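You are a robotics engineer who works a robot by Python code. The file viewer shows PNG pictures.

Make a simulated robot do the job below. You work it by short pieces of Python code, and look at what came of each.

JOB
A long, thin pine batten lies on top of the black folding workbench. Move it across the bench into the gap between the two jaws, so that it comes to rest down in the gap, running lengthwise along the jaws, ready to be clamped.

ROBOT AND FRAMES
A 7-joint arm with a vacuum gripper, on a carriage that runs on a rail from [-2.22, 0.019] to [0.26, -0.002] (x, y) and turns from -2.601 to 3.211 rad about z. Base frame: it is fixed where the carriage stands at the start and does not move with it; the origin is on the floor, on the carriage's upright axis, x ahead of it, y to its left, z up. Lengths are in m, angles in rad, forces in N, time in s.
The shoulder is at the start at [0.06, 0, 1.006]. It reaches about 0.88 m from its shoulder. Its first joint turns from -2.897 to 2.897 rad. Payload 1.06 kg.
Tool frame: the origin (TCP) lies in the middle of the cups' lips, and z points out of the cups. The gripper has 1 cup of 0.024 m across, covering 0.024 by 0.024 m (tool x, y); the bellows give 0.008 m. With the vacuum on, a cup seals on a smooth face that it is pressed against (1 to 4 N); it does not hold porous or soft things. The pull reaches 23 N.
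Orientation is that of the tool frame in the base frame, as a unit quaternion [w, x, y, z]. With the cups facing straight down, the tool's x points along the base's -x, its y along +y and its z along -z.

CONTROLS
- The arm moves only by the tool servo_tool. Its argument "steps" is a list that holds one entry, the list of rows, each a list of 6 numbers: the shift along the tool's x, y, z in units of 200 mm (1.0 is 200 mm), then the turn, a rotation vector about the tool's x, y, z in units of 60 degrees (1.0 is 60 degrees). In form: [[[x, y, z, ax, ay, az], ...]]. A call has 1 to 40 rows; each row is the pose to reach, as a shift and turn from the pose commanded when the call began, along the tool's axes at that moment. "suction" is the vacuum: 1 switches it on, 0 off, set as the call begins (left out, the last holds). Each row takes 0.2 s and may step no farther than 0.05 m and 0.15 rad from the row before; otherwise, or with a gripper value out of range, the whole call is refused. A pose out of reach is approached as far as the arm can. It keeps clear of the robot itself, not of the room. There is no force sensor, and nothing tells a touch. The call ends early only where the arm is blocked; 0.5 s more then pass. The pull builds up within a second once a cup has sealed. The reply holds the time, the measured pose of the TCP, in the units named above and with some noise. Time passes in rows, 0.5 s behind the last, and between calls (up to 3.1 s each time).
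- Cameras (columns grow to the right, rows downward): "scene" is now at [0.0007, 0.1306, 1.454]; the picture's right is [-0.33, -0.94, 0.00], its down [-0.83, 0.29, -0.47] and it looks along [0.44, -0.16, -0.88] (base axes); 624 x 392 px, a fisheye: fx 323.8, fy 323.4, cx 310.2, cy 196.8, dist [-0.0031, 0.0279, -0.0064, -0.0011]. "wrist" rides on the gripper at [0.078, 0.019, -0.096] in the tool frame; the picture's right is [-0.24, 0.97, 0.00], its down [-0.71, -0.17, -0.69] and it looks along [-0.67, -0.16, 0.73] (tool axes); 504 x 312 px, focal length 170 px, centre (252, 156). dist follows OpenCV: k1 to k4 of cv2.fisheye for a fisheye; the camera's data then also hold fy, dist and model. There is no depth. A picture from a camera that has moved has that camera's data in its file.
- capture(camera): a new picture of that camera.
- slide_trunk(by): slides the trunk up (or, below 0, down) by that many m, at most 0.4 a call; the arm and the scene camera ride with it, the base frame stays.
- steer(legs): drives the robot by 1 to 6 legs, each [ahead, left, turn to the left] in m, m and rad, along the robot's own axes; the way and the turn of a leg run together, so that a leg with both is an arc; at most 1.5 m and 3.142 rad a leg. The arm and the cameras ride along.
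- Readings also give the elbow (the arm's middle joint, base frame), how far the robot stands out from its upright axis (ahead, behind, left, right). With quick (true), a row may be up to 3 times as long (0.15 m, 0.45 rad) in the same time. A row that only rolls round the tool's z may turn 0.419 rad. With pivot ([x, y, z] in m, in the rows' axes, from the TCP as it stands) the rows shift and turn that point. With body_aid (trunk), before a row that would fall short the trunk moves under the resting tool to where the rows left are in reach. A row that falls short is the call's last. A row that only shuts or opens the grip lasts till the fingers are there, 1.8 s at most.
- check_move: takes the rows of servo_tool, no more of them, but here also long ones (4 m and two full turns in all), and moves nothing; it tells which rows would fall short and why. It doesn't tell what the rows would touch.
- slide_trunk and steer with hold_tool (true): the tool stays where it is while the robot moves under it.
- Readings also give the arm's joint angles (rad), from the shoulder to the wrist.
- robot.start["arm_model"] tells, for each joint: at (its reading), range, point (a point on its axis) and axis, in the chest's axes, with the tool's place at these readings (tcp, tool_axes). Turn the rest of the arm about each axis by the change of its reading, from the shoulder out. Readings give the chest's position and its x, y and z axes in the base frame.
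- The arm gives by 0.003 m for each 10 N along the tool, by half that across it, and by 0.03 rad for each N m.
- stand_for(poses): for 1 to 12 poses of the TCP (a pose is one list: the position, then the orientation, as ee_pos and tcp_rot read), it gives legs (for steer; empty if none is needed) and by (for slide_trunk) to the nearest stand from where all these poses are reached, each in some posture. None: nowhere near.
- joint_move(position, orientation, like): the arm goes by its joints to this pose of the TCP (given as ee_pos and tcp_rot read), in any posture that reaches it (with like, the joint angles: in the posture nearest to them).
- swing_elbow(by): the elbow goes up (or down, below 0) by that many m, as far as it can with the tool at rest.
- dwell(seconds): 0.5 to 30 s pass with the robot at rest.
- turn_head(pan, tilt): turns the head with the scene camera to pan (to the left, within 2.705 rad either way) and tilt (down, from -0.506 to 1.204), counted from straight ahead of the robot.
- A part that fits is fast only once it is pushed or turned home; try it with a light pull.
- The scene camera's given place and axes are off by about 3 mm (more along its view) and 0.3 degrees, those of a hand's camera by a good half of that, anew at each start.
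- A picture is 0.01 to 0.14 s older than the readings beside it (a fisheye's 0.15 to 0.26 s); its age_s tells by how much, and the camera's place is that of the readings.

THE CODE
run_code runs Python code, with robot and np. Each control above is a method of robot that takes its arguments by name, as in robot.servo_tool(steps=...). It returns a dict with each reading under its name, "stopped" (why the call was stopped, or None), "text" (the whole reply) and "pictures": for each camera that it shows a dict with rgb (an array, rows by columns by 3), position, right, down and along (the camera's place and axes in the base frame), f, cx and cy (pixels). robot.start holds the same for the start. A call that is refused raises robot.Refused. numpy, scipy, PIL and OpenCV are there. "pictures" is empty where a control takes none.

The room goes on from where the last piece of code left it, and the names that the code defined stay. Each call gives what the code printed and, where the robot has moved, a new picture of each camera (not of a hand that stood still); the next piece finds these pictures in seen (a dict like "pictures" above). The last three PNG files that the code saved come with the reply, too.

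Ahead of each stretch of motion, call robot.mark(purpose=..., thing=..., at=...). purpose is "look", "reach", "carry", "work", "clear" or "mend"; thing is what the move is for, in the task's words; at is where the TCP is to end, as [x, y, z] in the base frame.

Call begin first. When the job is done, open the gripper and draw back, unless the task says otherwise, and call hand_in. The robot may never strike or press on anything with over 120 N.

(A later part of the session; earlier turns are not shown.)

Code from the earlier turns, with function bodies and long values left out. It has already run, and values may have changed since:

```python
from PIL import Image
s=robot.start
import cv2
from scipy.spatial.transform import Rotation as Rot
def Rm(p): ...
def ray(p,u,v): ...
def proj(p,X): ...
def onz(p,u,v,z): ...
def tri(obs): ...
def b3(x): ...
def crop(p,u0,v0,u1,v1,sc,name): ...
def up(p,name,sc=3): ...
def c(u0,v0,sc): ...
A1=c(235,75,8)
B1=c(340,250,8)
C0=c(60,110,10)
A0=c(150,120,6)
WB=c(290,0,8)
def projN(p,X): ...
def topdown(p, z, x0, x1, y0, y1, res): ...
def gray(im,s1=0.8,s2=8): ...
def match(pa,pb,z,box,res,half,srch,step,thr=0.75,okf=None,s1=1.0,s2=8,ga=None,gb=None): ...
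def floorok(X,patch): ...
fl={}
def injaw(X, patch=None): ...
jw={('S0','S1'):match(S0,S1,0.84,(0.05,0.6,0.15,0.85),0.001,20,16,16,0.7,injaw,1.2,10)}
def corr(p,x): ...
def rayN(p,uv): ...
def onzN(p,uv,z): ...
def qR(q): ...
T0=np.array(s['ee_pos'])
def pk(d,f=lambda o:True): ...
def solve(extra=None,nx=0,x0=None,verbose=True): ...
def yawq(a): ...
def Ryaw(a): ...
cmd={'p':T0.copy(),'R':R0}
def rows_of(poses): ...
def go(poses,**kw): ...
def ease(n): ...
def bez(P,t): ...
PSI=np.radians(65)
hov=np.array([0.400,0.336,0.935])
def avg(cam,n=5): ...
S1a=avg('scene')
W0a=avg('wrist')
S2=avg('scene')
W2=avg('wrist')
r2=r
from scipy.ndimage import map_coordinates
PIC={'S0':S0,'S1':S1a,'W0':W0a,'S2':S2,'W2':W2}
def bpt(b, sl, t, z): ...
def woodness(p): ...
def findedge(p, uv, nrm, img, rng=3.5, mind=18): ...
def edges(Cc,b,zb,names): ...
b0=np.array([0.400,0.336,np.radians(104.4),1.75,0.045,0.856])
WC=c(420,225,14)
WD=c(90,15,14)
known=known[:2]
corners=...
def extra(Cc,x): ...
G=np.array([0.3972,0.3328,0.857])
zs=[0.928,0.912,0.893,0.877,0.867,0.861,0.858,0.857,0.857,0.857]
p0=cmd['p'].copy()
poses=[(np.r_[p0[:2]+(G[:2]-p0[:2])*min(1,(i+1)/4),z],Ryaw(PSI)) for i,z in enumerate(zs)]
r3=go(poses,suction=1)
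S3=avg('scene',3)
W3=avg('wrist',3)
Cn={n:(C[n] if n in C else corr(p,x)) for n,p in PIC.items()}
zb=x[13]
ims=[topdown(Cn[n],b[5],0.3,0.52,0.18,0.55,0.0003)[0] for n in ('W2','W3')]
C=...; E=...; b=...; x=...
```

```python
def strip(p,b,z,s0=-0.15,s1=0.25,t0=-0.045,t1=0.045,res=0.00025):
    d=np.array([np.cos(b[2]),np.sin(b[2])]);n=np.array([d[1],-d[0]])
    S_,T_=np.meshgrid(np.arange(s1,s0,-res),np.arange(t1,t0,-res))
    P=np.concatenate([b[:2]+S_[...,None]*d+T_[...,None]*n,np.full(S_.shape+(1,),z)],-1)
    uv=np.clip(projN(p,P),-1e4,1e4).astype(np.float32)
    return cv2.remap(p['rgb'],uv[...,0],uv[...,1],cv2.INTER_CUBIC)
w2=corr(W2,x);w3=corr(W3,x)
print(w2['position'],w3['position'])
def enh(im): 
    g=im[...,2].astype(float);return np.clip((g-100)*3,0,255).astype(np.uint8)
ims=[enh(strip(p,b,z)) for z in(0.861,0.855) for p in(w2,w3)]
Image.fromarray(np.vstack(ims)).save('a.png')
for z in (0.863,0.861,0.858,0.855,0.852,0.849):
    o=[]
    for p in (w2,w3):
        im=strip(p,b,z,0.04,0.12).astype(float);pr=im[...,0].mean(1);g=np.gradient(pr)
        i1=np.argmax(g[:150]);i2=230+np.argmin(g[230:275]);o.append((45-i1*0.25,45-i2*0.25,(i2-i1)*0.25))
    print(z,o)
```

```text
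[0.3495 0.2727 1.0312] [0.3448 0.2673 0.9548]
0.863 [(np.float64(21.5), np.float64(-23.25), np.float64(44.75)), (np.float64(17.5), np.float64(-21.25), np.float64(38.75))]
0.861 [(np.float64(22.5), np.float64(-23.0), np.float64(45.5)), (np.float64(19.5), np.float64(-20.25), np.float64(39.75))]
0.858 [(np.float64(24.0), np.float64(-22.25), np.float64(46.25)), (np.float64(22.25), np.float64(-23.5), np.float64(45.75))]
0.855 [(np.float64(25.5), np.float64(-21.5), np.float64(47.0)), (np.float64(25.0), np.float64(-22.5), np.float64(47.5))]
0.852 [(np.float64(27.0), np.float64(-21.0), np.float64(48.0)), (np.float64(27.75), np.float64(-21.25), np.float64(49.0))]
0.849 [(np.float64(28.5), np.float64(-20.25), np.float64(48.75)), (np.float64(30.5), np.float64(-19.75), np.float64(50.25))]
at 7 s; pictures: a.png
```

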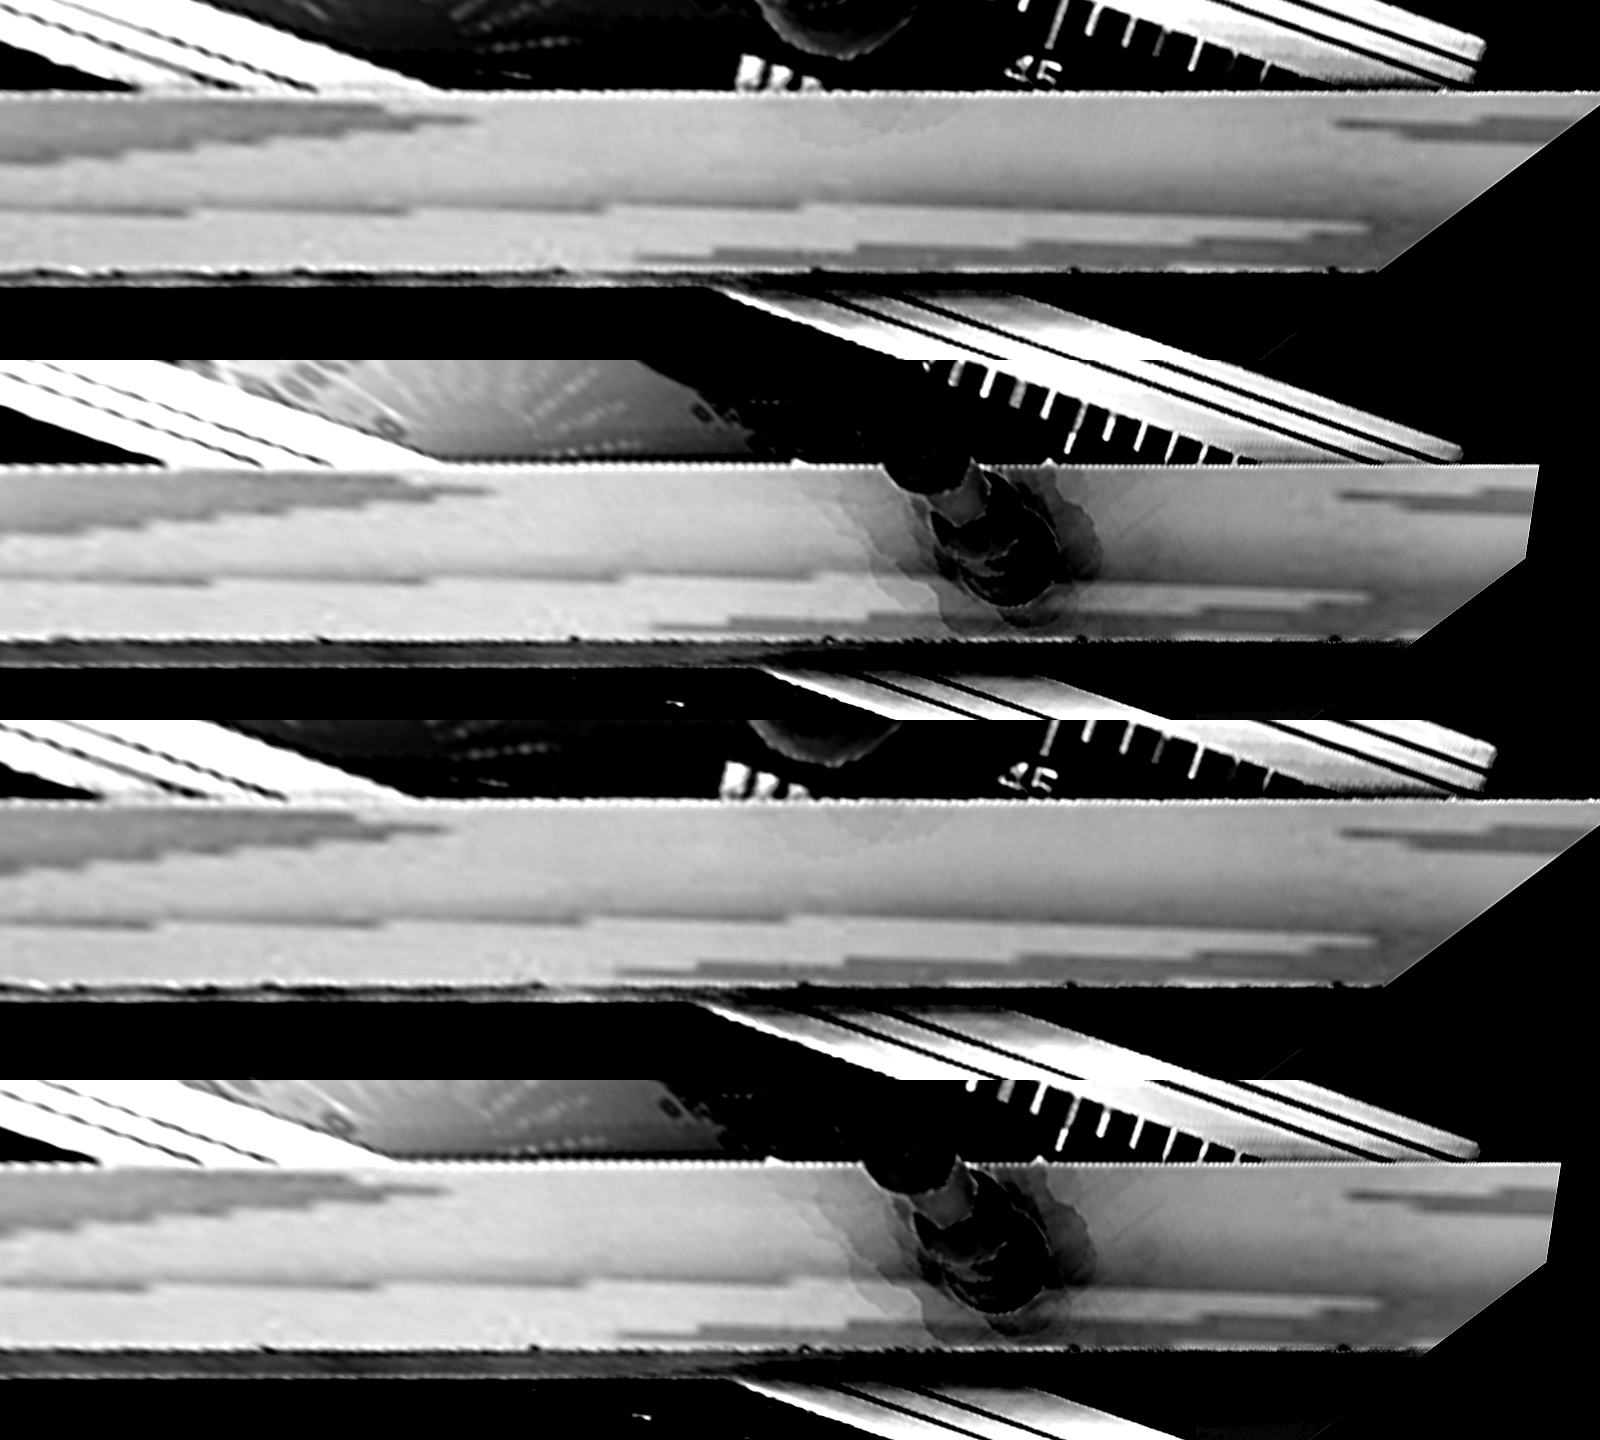

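```python
am=s['arm_model']
def fk(q):
    T=np.eye(4)
    for a,pt,ax,qi in zip(am['at'],am['point'],am['axis'],q):
        M=np.eye(4);R=Rot.from_rotvec(np.array(ax)/np.linalg.norm(ax)*(qi-a)).as_matrix();M[:3,:3]=R;M[:3,3]=pt-R@np.array(pt);T=T@M
    return T[:3,:3]@am['tcp']+T[:3,3]
for rr,cp in((s,T0),(r2,hov),(r3,G)): print(fk(rr['joint angles']),fk(rr['joint angles'])+[0,0,1.005]-cp)
rr=robot.capture(camera='wrist');print(rr['text'])
for p in (W0a,W2,W3): print(p['position'],p['along'],p['right'])
for p in (S1a,S2,S3): print(p['position'],p['along'],p['right'])
for nm,pa,pb in (('S1-S2',S1a,S2),('S2-S3',S2,S3)):
    for (u0,v0) in ((20,100),(100,200),(240,20),(400,20),(150,280)):
        a_=gray(pa['rgb'])[v0:v0+90,u0:u0+110];b_=gray(pb['rgb'])[v0:v0+90,u0:u0+110]
        cc,M=cv2.findTransformECC(a_,b_,np.eye(2,3,dtype=np.float32),cv2.MOTION_TRANSLATION)
        X=pa['position']+2*ray(pa,u0+55,v0+45)
        print(nm,(u0,v0),M[:,2],proj(pb,X)-proj(pa,X))
```

```text
[0.4537 0.0292 0.0956] [ 0.0007 -0.0008 -0.0001]
[ 0.4009  0.3353 -0.0714] [ 0.0009 -0.0007 -0.0014]
[ 0.3979  0.3316 -0.1463] [ 0.0007 -0.0012  0.0017]
taken
[0.3748 0.0486 1.1975] [ 0.6656 -0.16   -0.7289] [0.2347 0.972  0.001 ]
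[0.3496 0.2736 1.0305] [ 0.4265  0.5328 -0.7309] [-0.7811  0.6244 -0.0006]
[0.3449 0.2682 0.9541] [ 0.4273  0.5347 -0.7291] [-0.781   0.6246  0.0003]
[-0.0293  0.2208  1.4668] [ 0.2528  0.5676 -0.7835] [ 0.9135 -0.4069  0.    ]
[-0.0293  0.2208  1.4668] [ 0.2528  0.5677 -0.7835] [ 0.9135 -0.4068  0.    ]
[-0.0303  0.2202  1.4669] [ 0.2533  0.568  -0.783 ] [ 0.9135 -0.4068  0.0004]
S1-S2 (20, 100) [ 0.4539 -0.2582] [ 0.0381 -0.011 ]
S1-S2 (100, 200) [ 0.3276 -0.1689] [ 0.0252 -0.0099]
S1-S2 (240, 20) [0.5866 0.076 ] [0.0285 0.0196]
S1-S2 (400, 20) [0.5425 0.3079] [0.0122 0.0314]
S1-S2 (150, 280) [ 0.1749 -0.1025] [ 0.0141 -0.009 ]
S2-S3 (20, 100) [0.0341 0.0584] [0.0658 0.018 ]
S2-S3 (100, 200) [0.0429 0.057 ] [0.0103 0.067 ]
S2-S3 (240, 20) [0.1013 0.1762] [0.0547 0.1577]
S2-S3 (400, 20) [-0.0357  0.2373] [-0.0252  0.2003]
S2-S3 (150, 280) [0.0027 0.0177] [-0.0151  0.086 ]
at 7 s; pictures: none, as the robot has not moved
```

```python
robot.mark(purpose="carry",thing="pine batten",at=[0.314,0.505,0.837])
p0=cmd['p'].copy();p1=np.r_[p0[:2],0.886]
poses=[(p0+(p1-p0)*t,Ryaw(PSI)) for t in ease(8)]
r4=go(poses,suction=1)
S4=robot.capture(camera='scene')['pictures']['scene'];W4=robot.capture(camera='wrist')['pictures']['wrist']
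up(S4,'a.png');up(W4,'b.png')
print(fk(r4['joint angles'])+[0,0,1.005]-p1)
```

```text
time_s: 9.0
ee_pos: [0.3983, 0.3306, 0.8858]
tcp_rot: [-0.002, -0.537, 0.843, -0.001]
joint angles: [-0.606, 0.489, 0.211, 1.799, -0.131, 0.869, -0.257]
elbow: [0.211, 0.1125, 1.2823]
joints allow a turn about the tool's z of: [4.189, -3.491]
trunk travel left (down, up): [-0.413, 0.177]
robot x, y, heading: [-0.0015, 0.0024, -0.004]
stands out: [0.471, 2.431, 0.39, 0.218]
chest position: [0.0003, -0.0004, 1.0041]
chest axes: [[1.0, 0.0, -0.0003], [0.0, 1.0, -0.0003], [0.0003, 0.0003, 1.0]]
head pan, tilt: [1.152, 0.901]
stopped None cmd [0.3972 0.3328 0.886 ]
[ 0.0008 -0.0011 -0.0004]
at 9 s; pictures: scene, wrist, a.png, b.png
```

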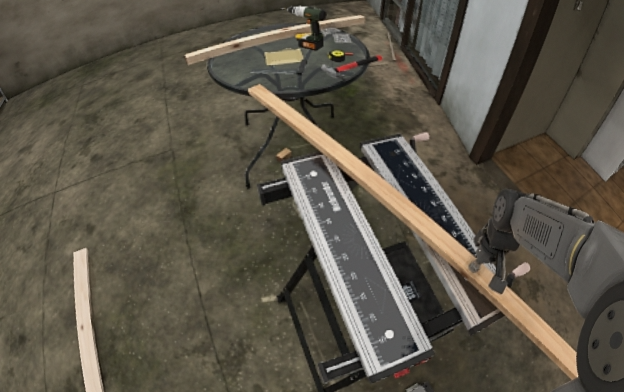

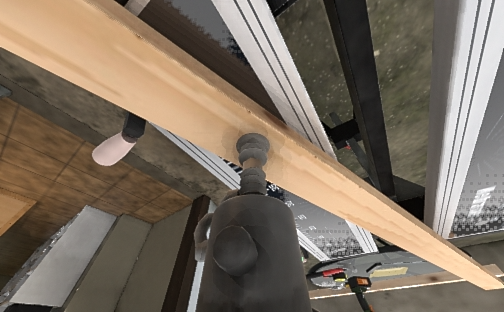

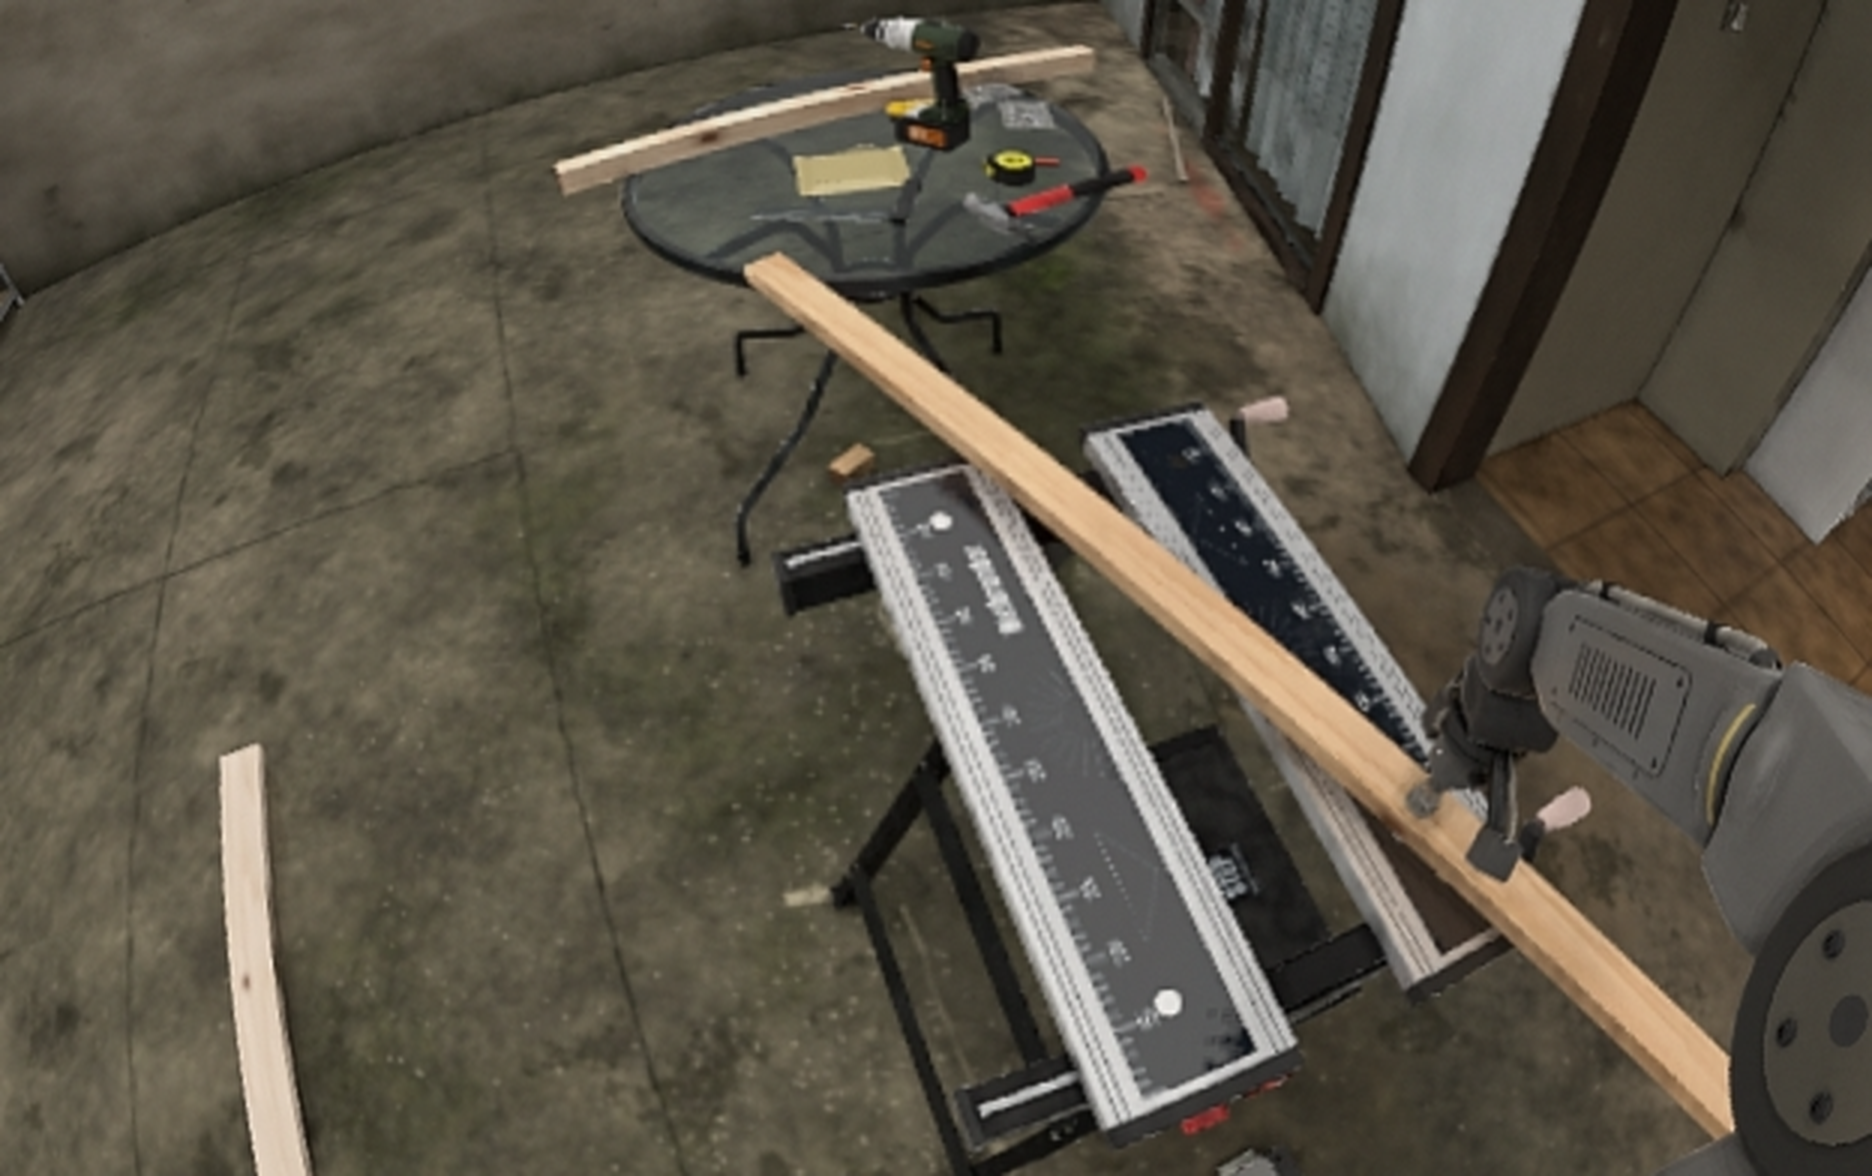

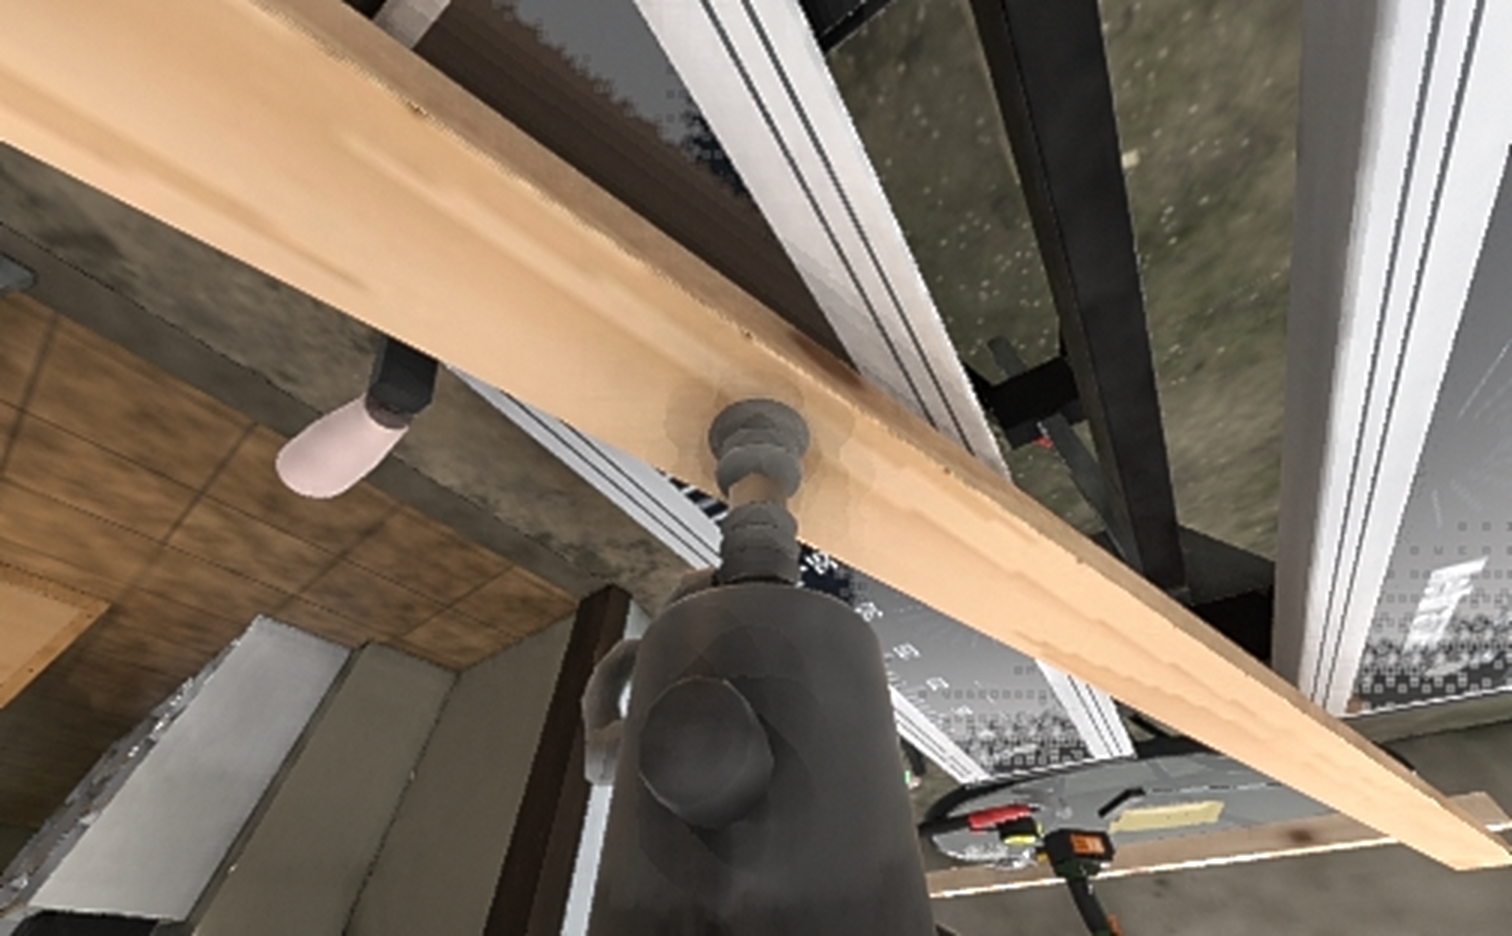

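```python
zb=x[13];c1=C['S1']
ni=onz(c1,*B1(738,782),zb);fi=onz(c1,*B1(1058,612),zb);ff=onz(c1,*A1(1025,560),zb)
d=(ff-fi)[:2];Lj=np.linalg.norm(d);d/=Lj
gc=(ni+fi)[:2]/2+d*Lj/2;gth=np.arctan2(d[1],d[0])
print(ni,fi,ff,gc,np.degrees(gth))
dyaw=gth-b[2];print(np.degrees(dyaw))
tgt=gc-0.008*d
p0=cmd['p'].copy();p1=np.r_[tgt,0.878]
def mj(n):
    t=np.arange(1,n+1)/n;return 10*t**3-15*t**4+6*t**5
poses=[(bez([p0,(p0+p1)/2+[0,0,0.008],p1],t),Ryaw(PSI+dyaw*t)) for t in mj(22)]
robot.mark(purpose="carry",thing="pine batten",at=[float(tgt[0]),float(tgt[1]),0.835])
r5=go(poses,suction=1)
S5=avg('scene',2);W5=avg('wrist',2)
up(S5,'a.png');up(W5,'b.png')
print(fk(r5['joint angles'])+[0,0,1.005]-p1)
```

```text
[0.2357 0.2352 0.8414] [0.3385 0.2269 0.8414] [0.3897 0.7949 0.8414] [0.3127 0.5151] 84.85339526801386
-19.642346687474593
time_s: 13.5
ee_pos: [0.3122, 0.5078, 0.8757]
tcp_rot: [0.0, -0.387, 0.922, -0.002]
joint angles: [-1.002, 0.747, 0.166, 1.381, -0.134, 1.028, 0.396]
elbow: [0.1915, 0.2158, 1.2241]
joints allow a turn about the tool's z of: [3.142, -3.84]
trunk travel left (down, up): [-0.413, 0.177]
robot x, y, heading: [-0.0015, 0.0024, -0.004]
stands out: [0.471, 2.431, 0.561, 0.219]
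chest position: [0.0002, -0.0002, 1.0041]
chest axes: [[1.0, 0.0, -0.0002], [0.0, 1.0, -0.0005], [0.0002, 0.0005, 1.0]]
head pan, tilt: [1.152, 0.901]
stopped None cmd [0.312  0.5071 0.878 ]
[-0.0003 -0.0003 -0.0019]
at 14 s; pictures: scene, wrist, a.png, b.png
```

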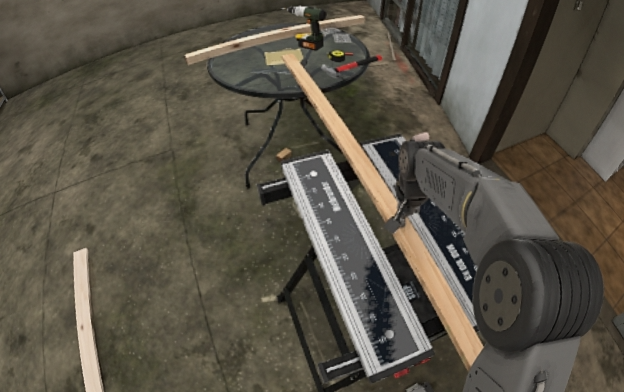

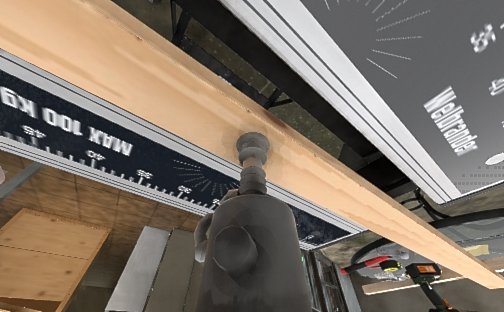

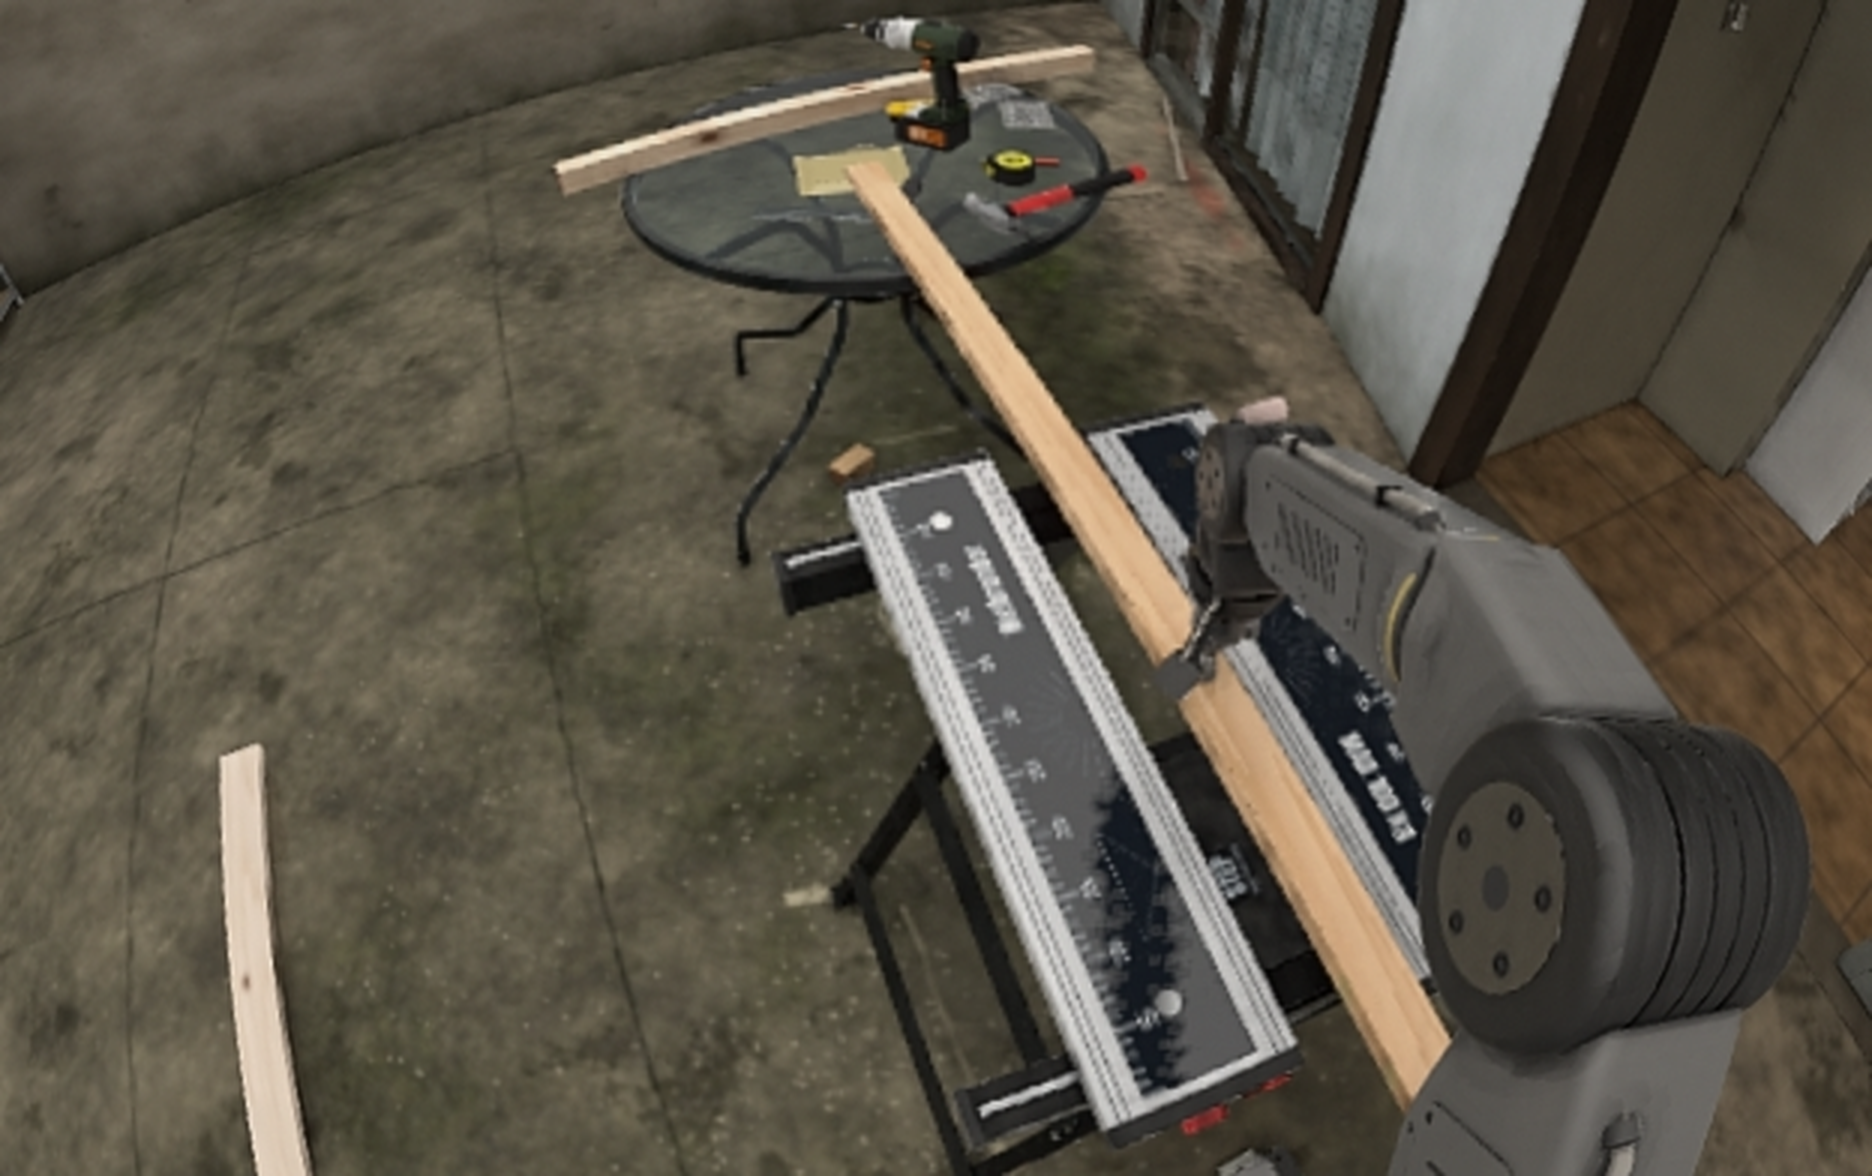

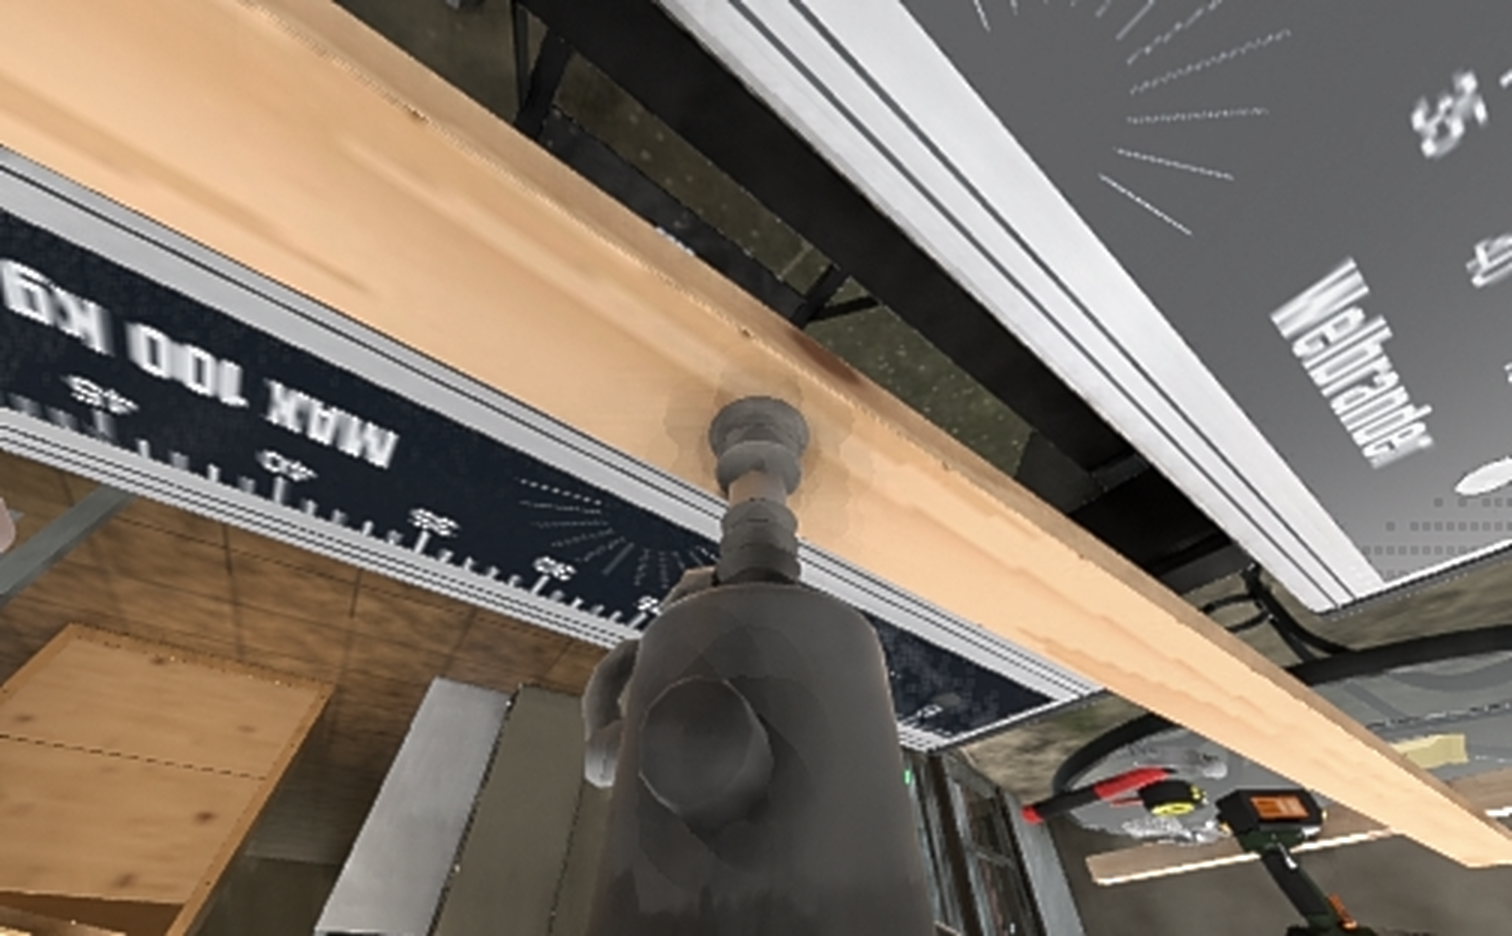

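```python
PIC5={'S5':corr(S5,x),'W5':corr(W5,x)}
bb=np.array([tgt[0]+0.002,tgt[1],gth,b[3],b[4],0.876])
for n,p in PIC5.items():
    PIC[n]=p
    for nn,kind,pts in edges({n:p},bb,0.856,[n]):
        P=onzN(p,pts,0.876 if kind=='far' else 0.856)[:,:2]-gc
        sl=P@d;t=P@[d[1],-d[0]];k=np.polyfit(sl,t,1)
        for _ in range(3):
            ok=np.abs(np.polyval(k,sl)-t)<0.002;k=np.polyfit(sl[ok],t[ok],1)
        print(n,kind,ok.sum(),sl[ok].min(),sl[ok].max(),'slope deg',np.degrees(k[0]),'t0',k[1])
    del PIC[n]
gb=np.array([gc[0],gc[1],gth,0,0,0])
def br(im): return np.clip(255*(im/255.)**0.5*1.3,0,255).astype(np.uint8)
w4=corr(W4,x)
rowsim=[]
for dz in (0.02,0.03,0.04):
    rowsim.append(np.hstack([br(strip(p,gb,zb-dz,0.16,0.32,-0.07,0.07,0.0004)) for p in(C['S0'],PIC5['S5'],C['W2'],PIC5['W5'])]))
Image.fromarray(np.vstack(rowsim)).save('a.png')
crop(S2,415,295,485,345,16,'b.png')
im=Image.open('b.png');Image.fromarray(br(np.array(im))).save('b.png')
crop(W4,360,160,470,250,12,'c.png')
im=Image.open('c.png');Image.fromarray(br(np.array(im))).save('c.png')
```

```text
S5 far 54 -0.32814635446189777 0.7603382189943437 slope deg -1.1576915911983272 t0 0.026124716725802164
S5 nearbot 56 -0.30795831100392457 0.8201300515199023 slope deg -1.1386213869809918 t0 -0.019657782687094456
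W5 far 41 -0.12822306280539814 0.7748828880990021 slope deg -0.9135668292832643 t0 0.02285935759611463
W5 nearbot 29 -0.10825033971938997 0.4545530683496521 slope deg -0.8908991876651756 t0 -0.02184830983432324
at 14 s; pictures: a.png, b.png, c.png
```

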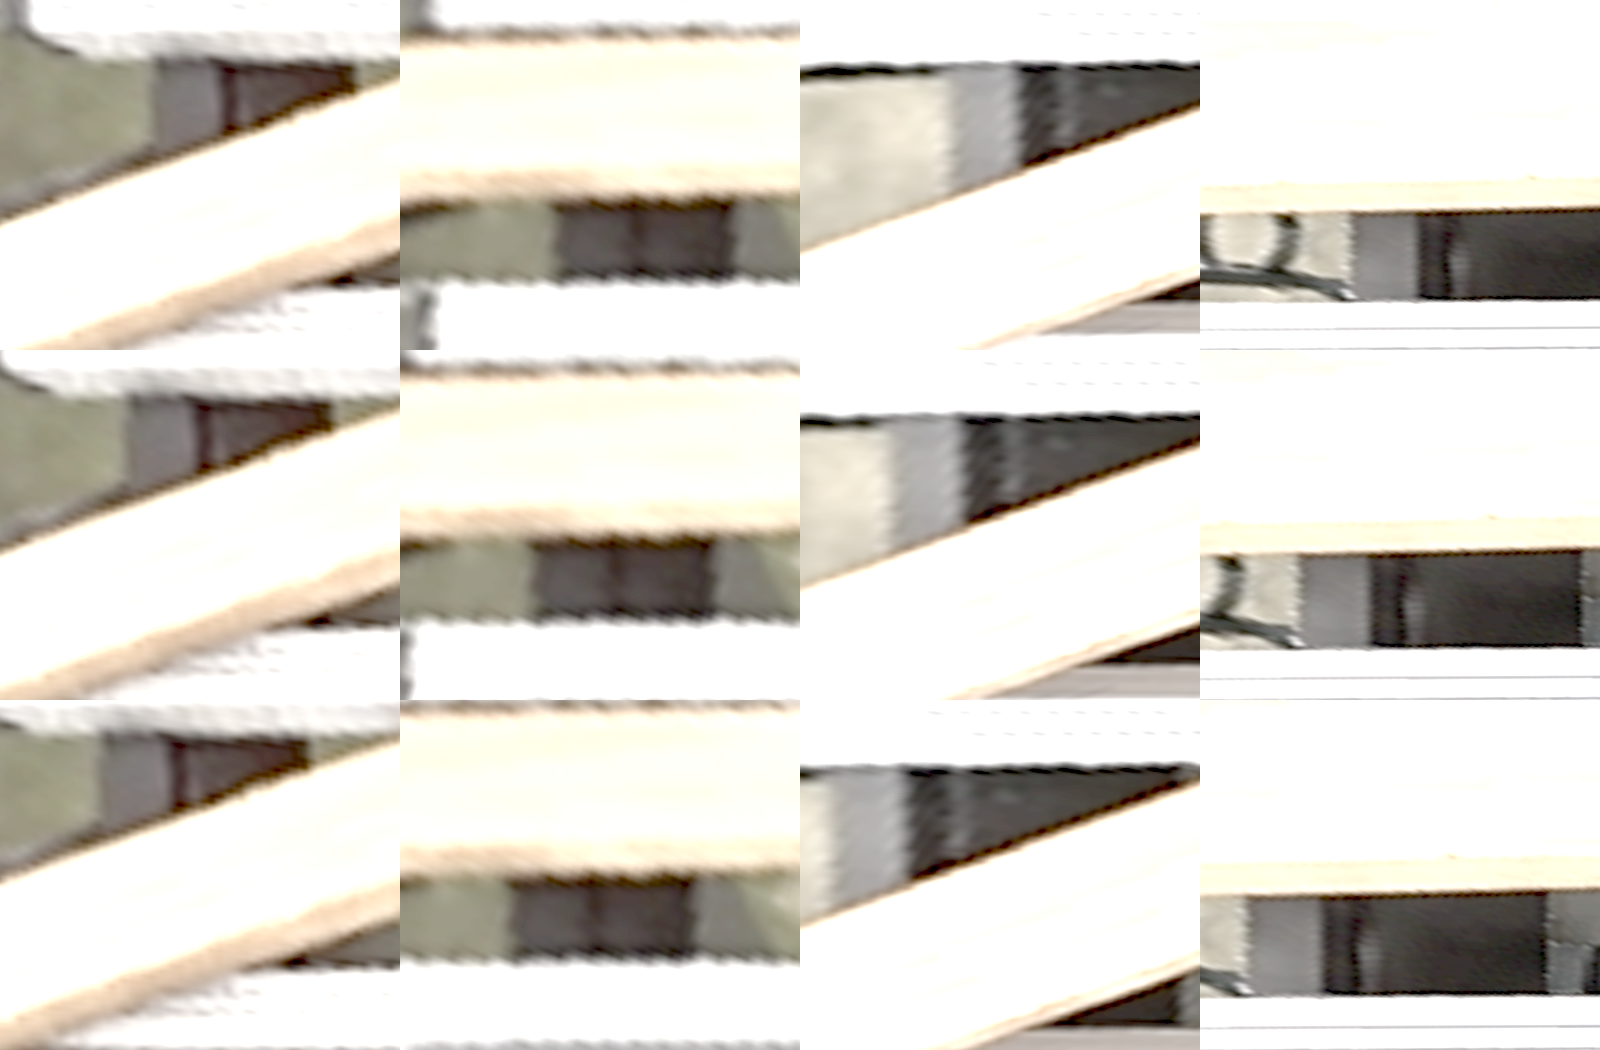

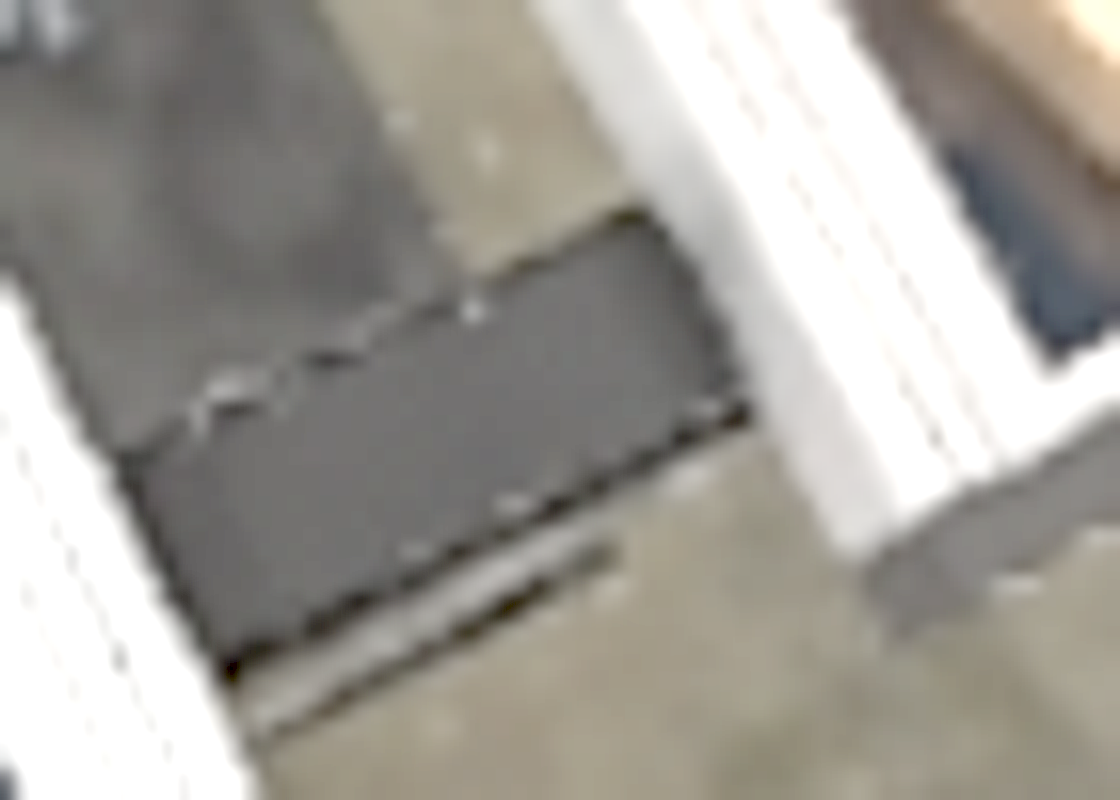

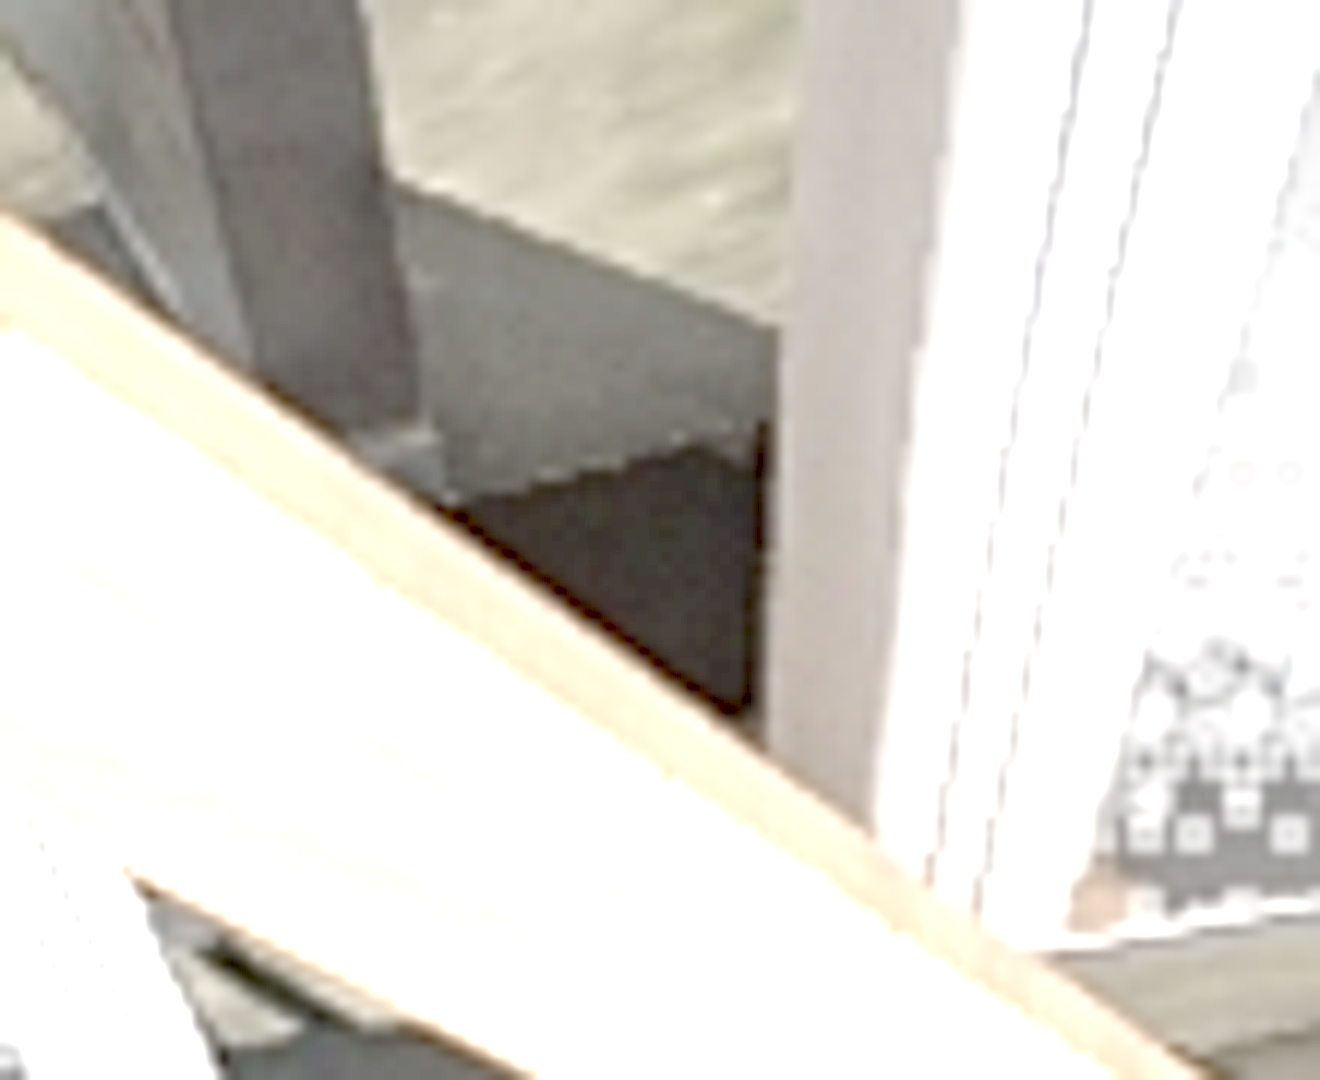

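```python
def meas(p,zt,bb_=None):
    PIC['_']=p;out=[]
    b_=np.array([tgt[0]+0.002,tgt[1],gth,b[3],b[4],zt]) if bb_ is None else bb_
    for nn,kind,pts in edges({'_':p},b_,zt-0.02,['_']):
        P=onzN(p,pts,zt if kind=='far' else zt-0.02)[:,:2]-gc
        sl=P@d;t=P@[d[1],-d[0]];k=np.polyfit(sl,t,1)
        for _ in range(3):
            ok=np.abs(np.polyval(k,sl)-t)<0.002;k=np.polyfit(sl[ok],t[ok],1)
        out.append((kind,int(ok.sum()),round(float(np.degrees(k[0])),2),round(float(k[1]),4)))
    del PIC['_'];return out
ms=meas(corr(robot.capture(camera='scene')['pictures']['scene'],x),0.876);mw=meas(corr(robot.capture(camera='wrist')['pictures']['wrist'],x),0.876)
print(ms,mw)
fix=np.radians(np.mean([m[2] for m in ms+mw]));print(np.degrees(fix))
if abs(fix)<0.03:
    p0=cmd['p'].copy();p1=np.r_[tgt-[0.001,0],0.838];Y0=PSI+dyaw;Y1=Y0+fix
    ts=ease(11);ty=np.r_[mj(8),1,1,1]
    poses=[(p0+(p1-p0)*t,Ryaw(Y0+(Y1-Y0)*u)) for t,u in zip(ts,ty)]
    robot.mark(purpose="carry",thing="pine batten",at=list(map(float,p1)))
    r6=go(poses,suction=1)
    S6=avg('scene',2);W6=avg('wrist',2)
    up(S6,'a.png');up(W6,'b.png')
    print(fk(r6['joint angles'])+[0,0,1.005]-p1)
    print(meas(corr(S6,x),0.84),meas(corr(W6,x),0.84))
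```

```text
[('far', 54, -1.16, 0.0262), ('nearbot', 57, -1.13, -0.0197)] [('far', 41, -0.92, 0.0228), ('nearbot', 29, -0.89, -0.0219)]
-1.025
time_s: 15.9
ee_pos: [0.3124, 0.5053, 0.8421]
tcp_rot: [0.0, -0.377, 0.926, -0.001]
joint angles: [-1.007, 0.796, 0.155, 1.401, -0.138, 0.956, 0.424]
elbow: [0.1935, 0.2257, 1.2105]
joints allow a turn about the tool's z of: [3.142, -3.84]
trunk travel left (down, up): [-0.413, 0.177]
robot x, y, heading: [-0.0015, 0.0024, -0.004]
stands out: [0.471, 2.431, 0.56, 0.219]
chest position: [-0.0002, -0.0009, 1.0043]
chest axes: [[1.0, 0.0, 0.0002], [0.0, 1.0, 0.0004], [-0.0002, -0.0004, 1.0]]
head pan, tilt: [1.152, 0.901]
stopped None cmd [0.311  0.5071 0.838 ]
[ 0.0014 -0.0008  0.0038]
[('far', 57, -0.03, 0.0253), ('nearbot', 56, -0.05, -0.0205)] [('far', 40, 0.01, 0.0245), ('nearbot', 34, -0.15, -0.0218)]
at 16 s; pictures: scene, wrist, a.png, b.png
```

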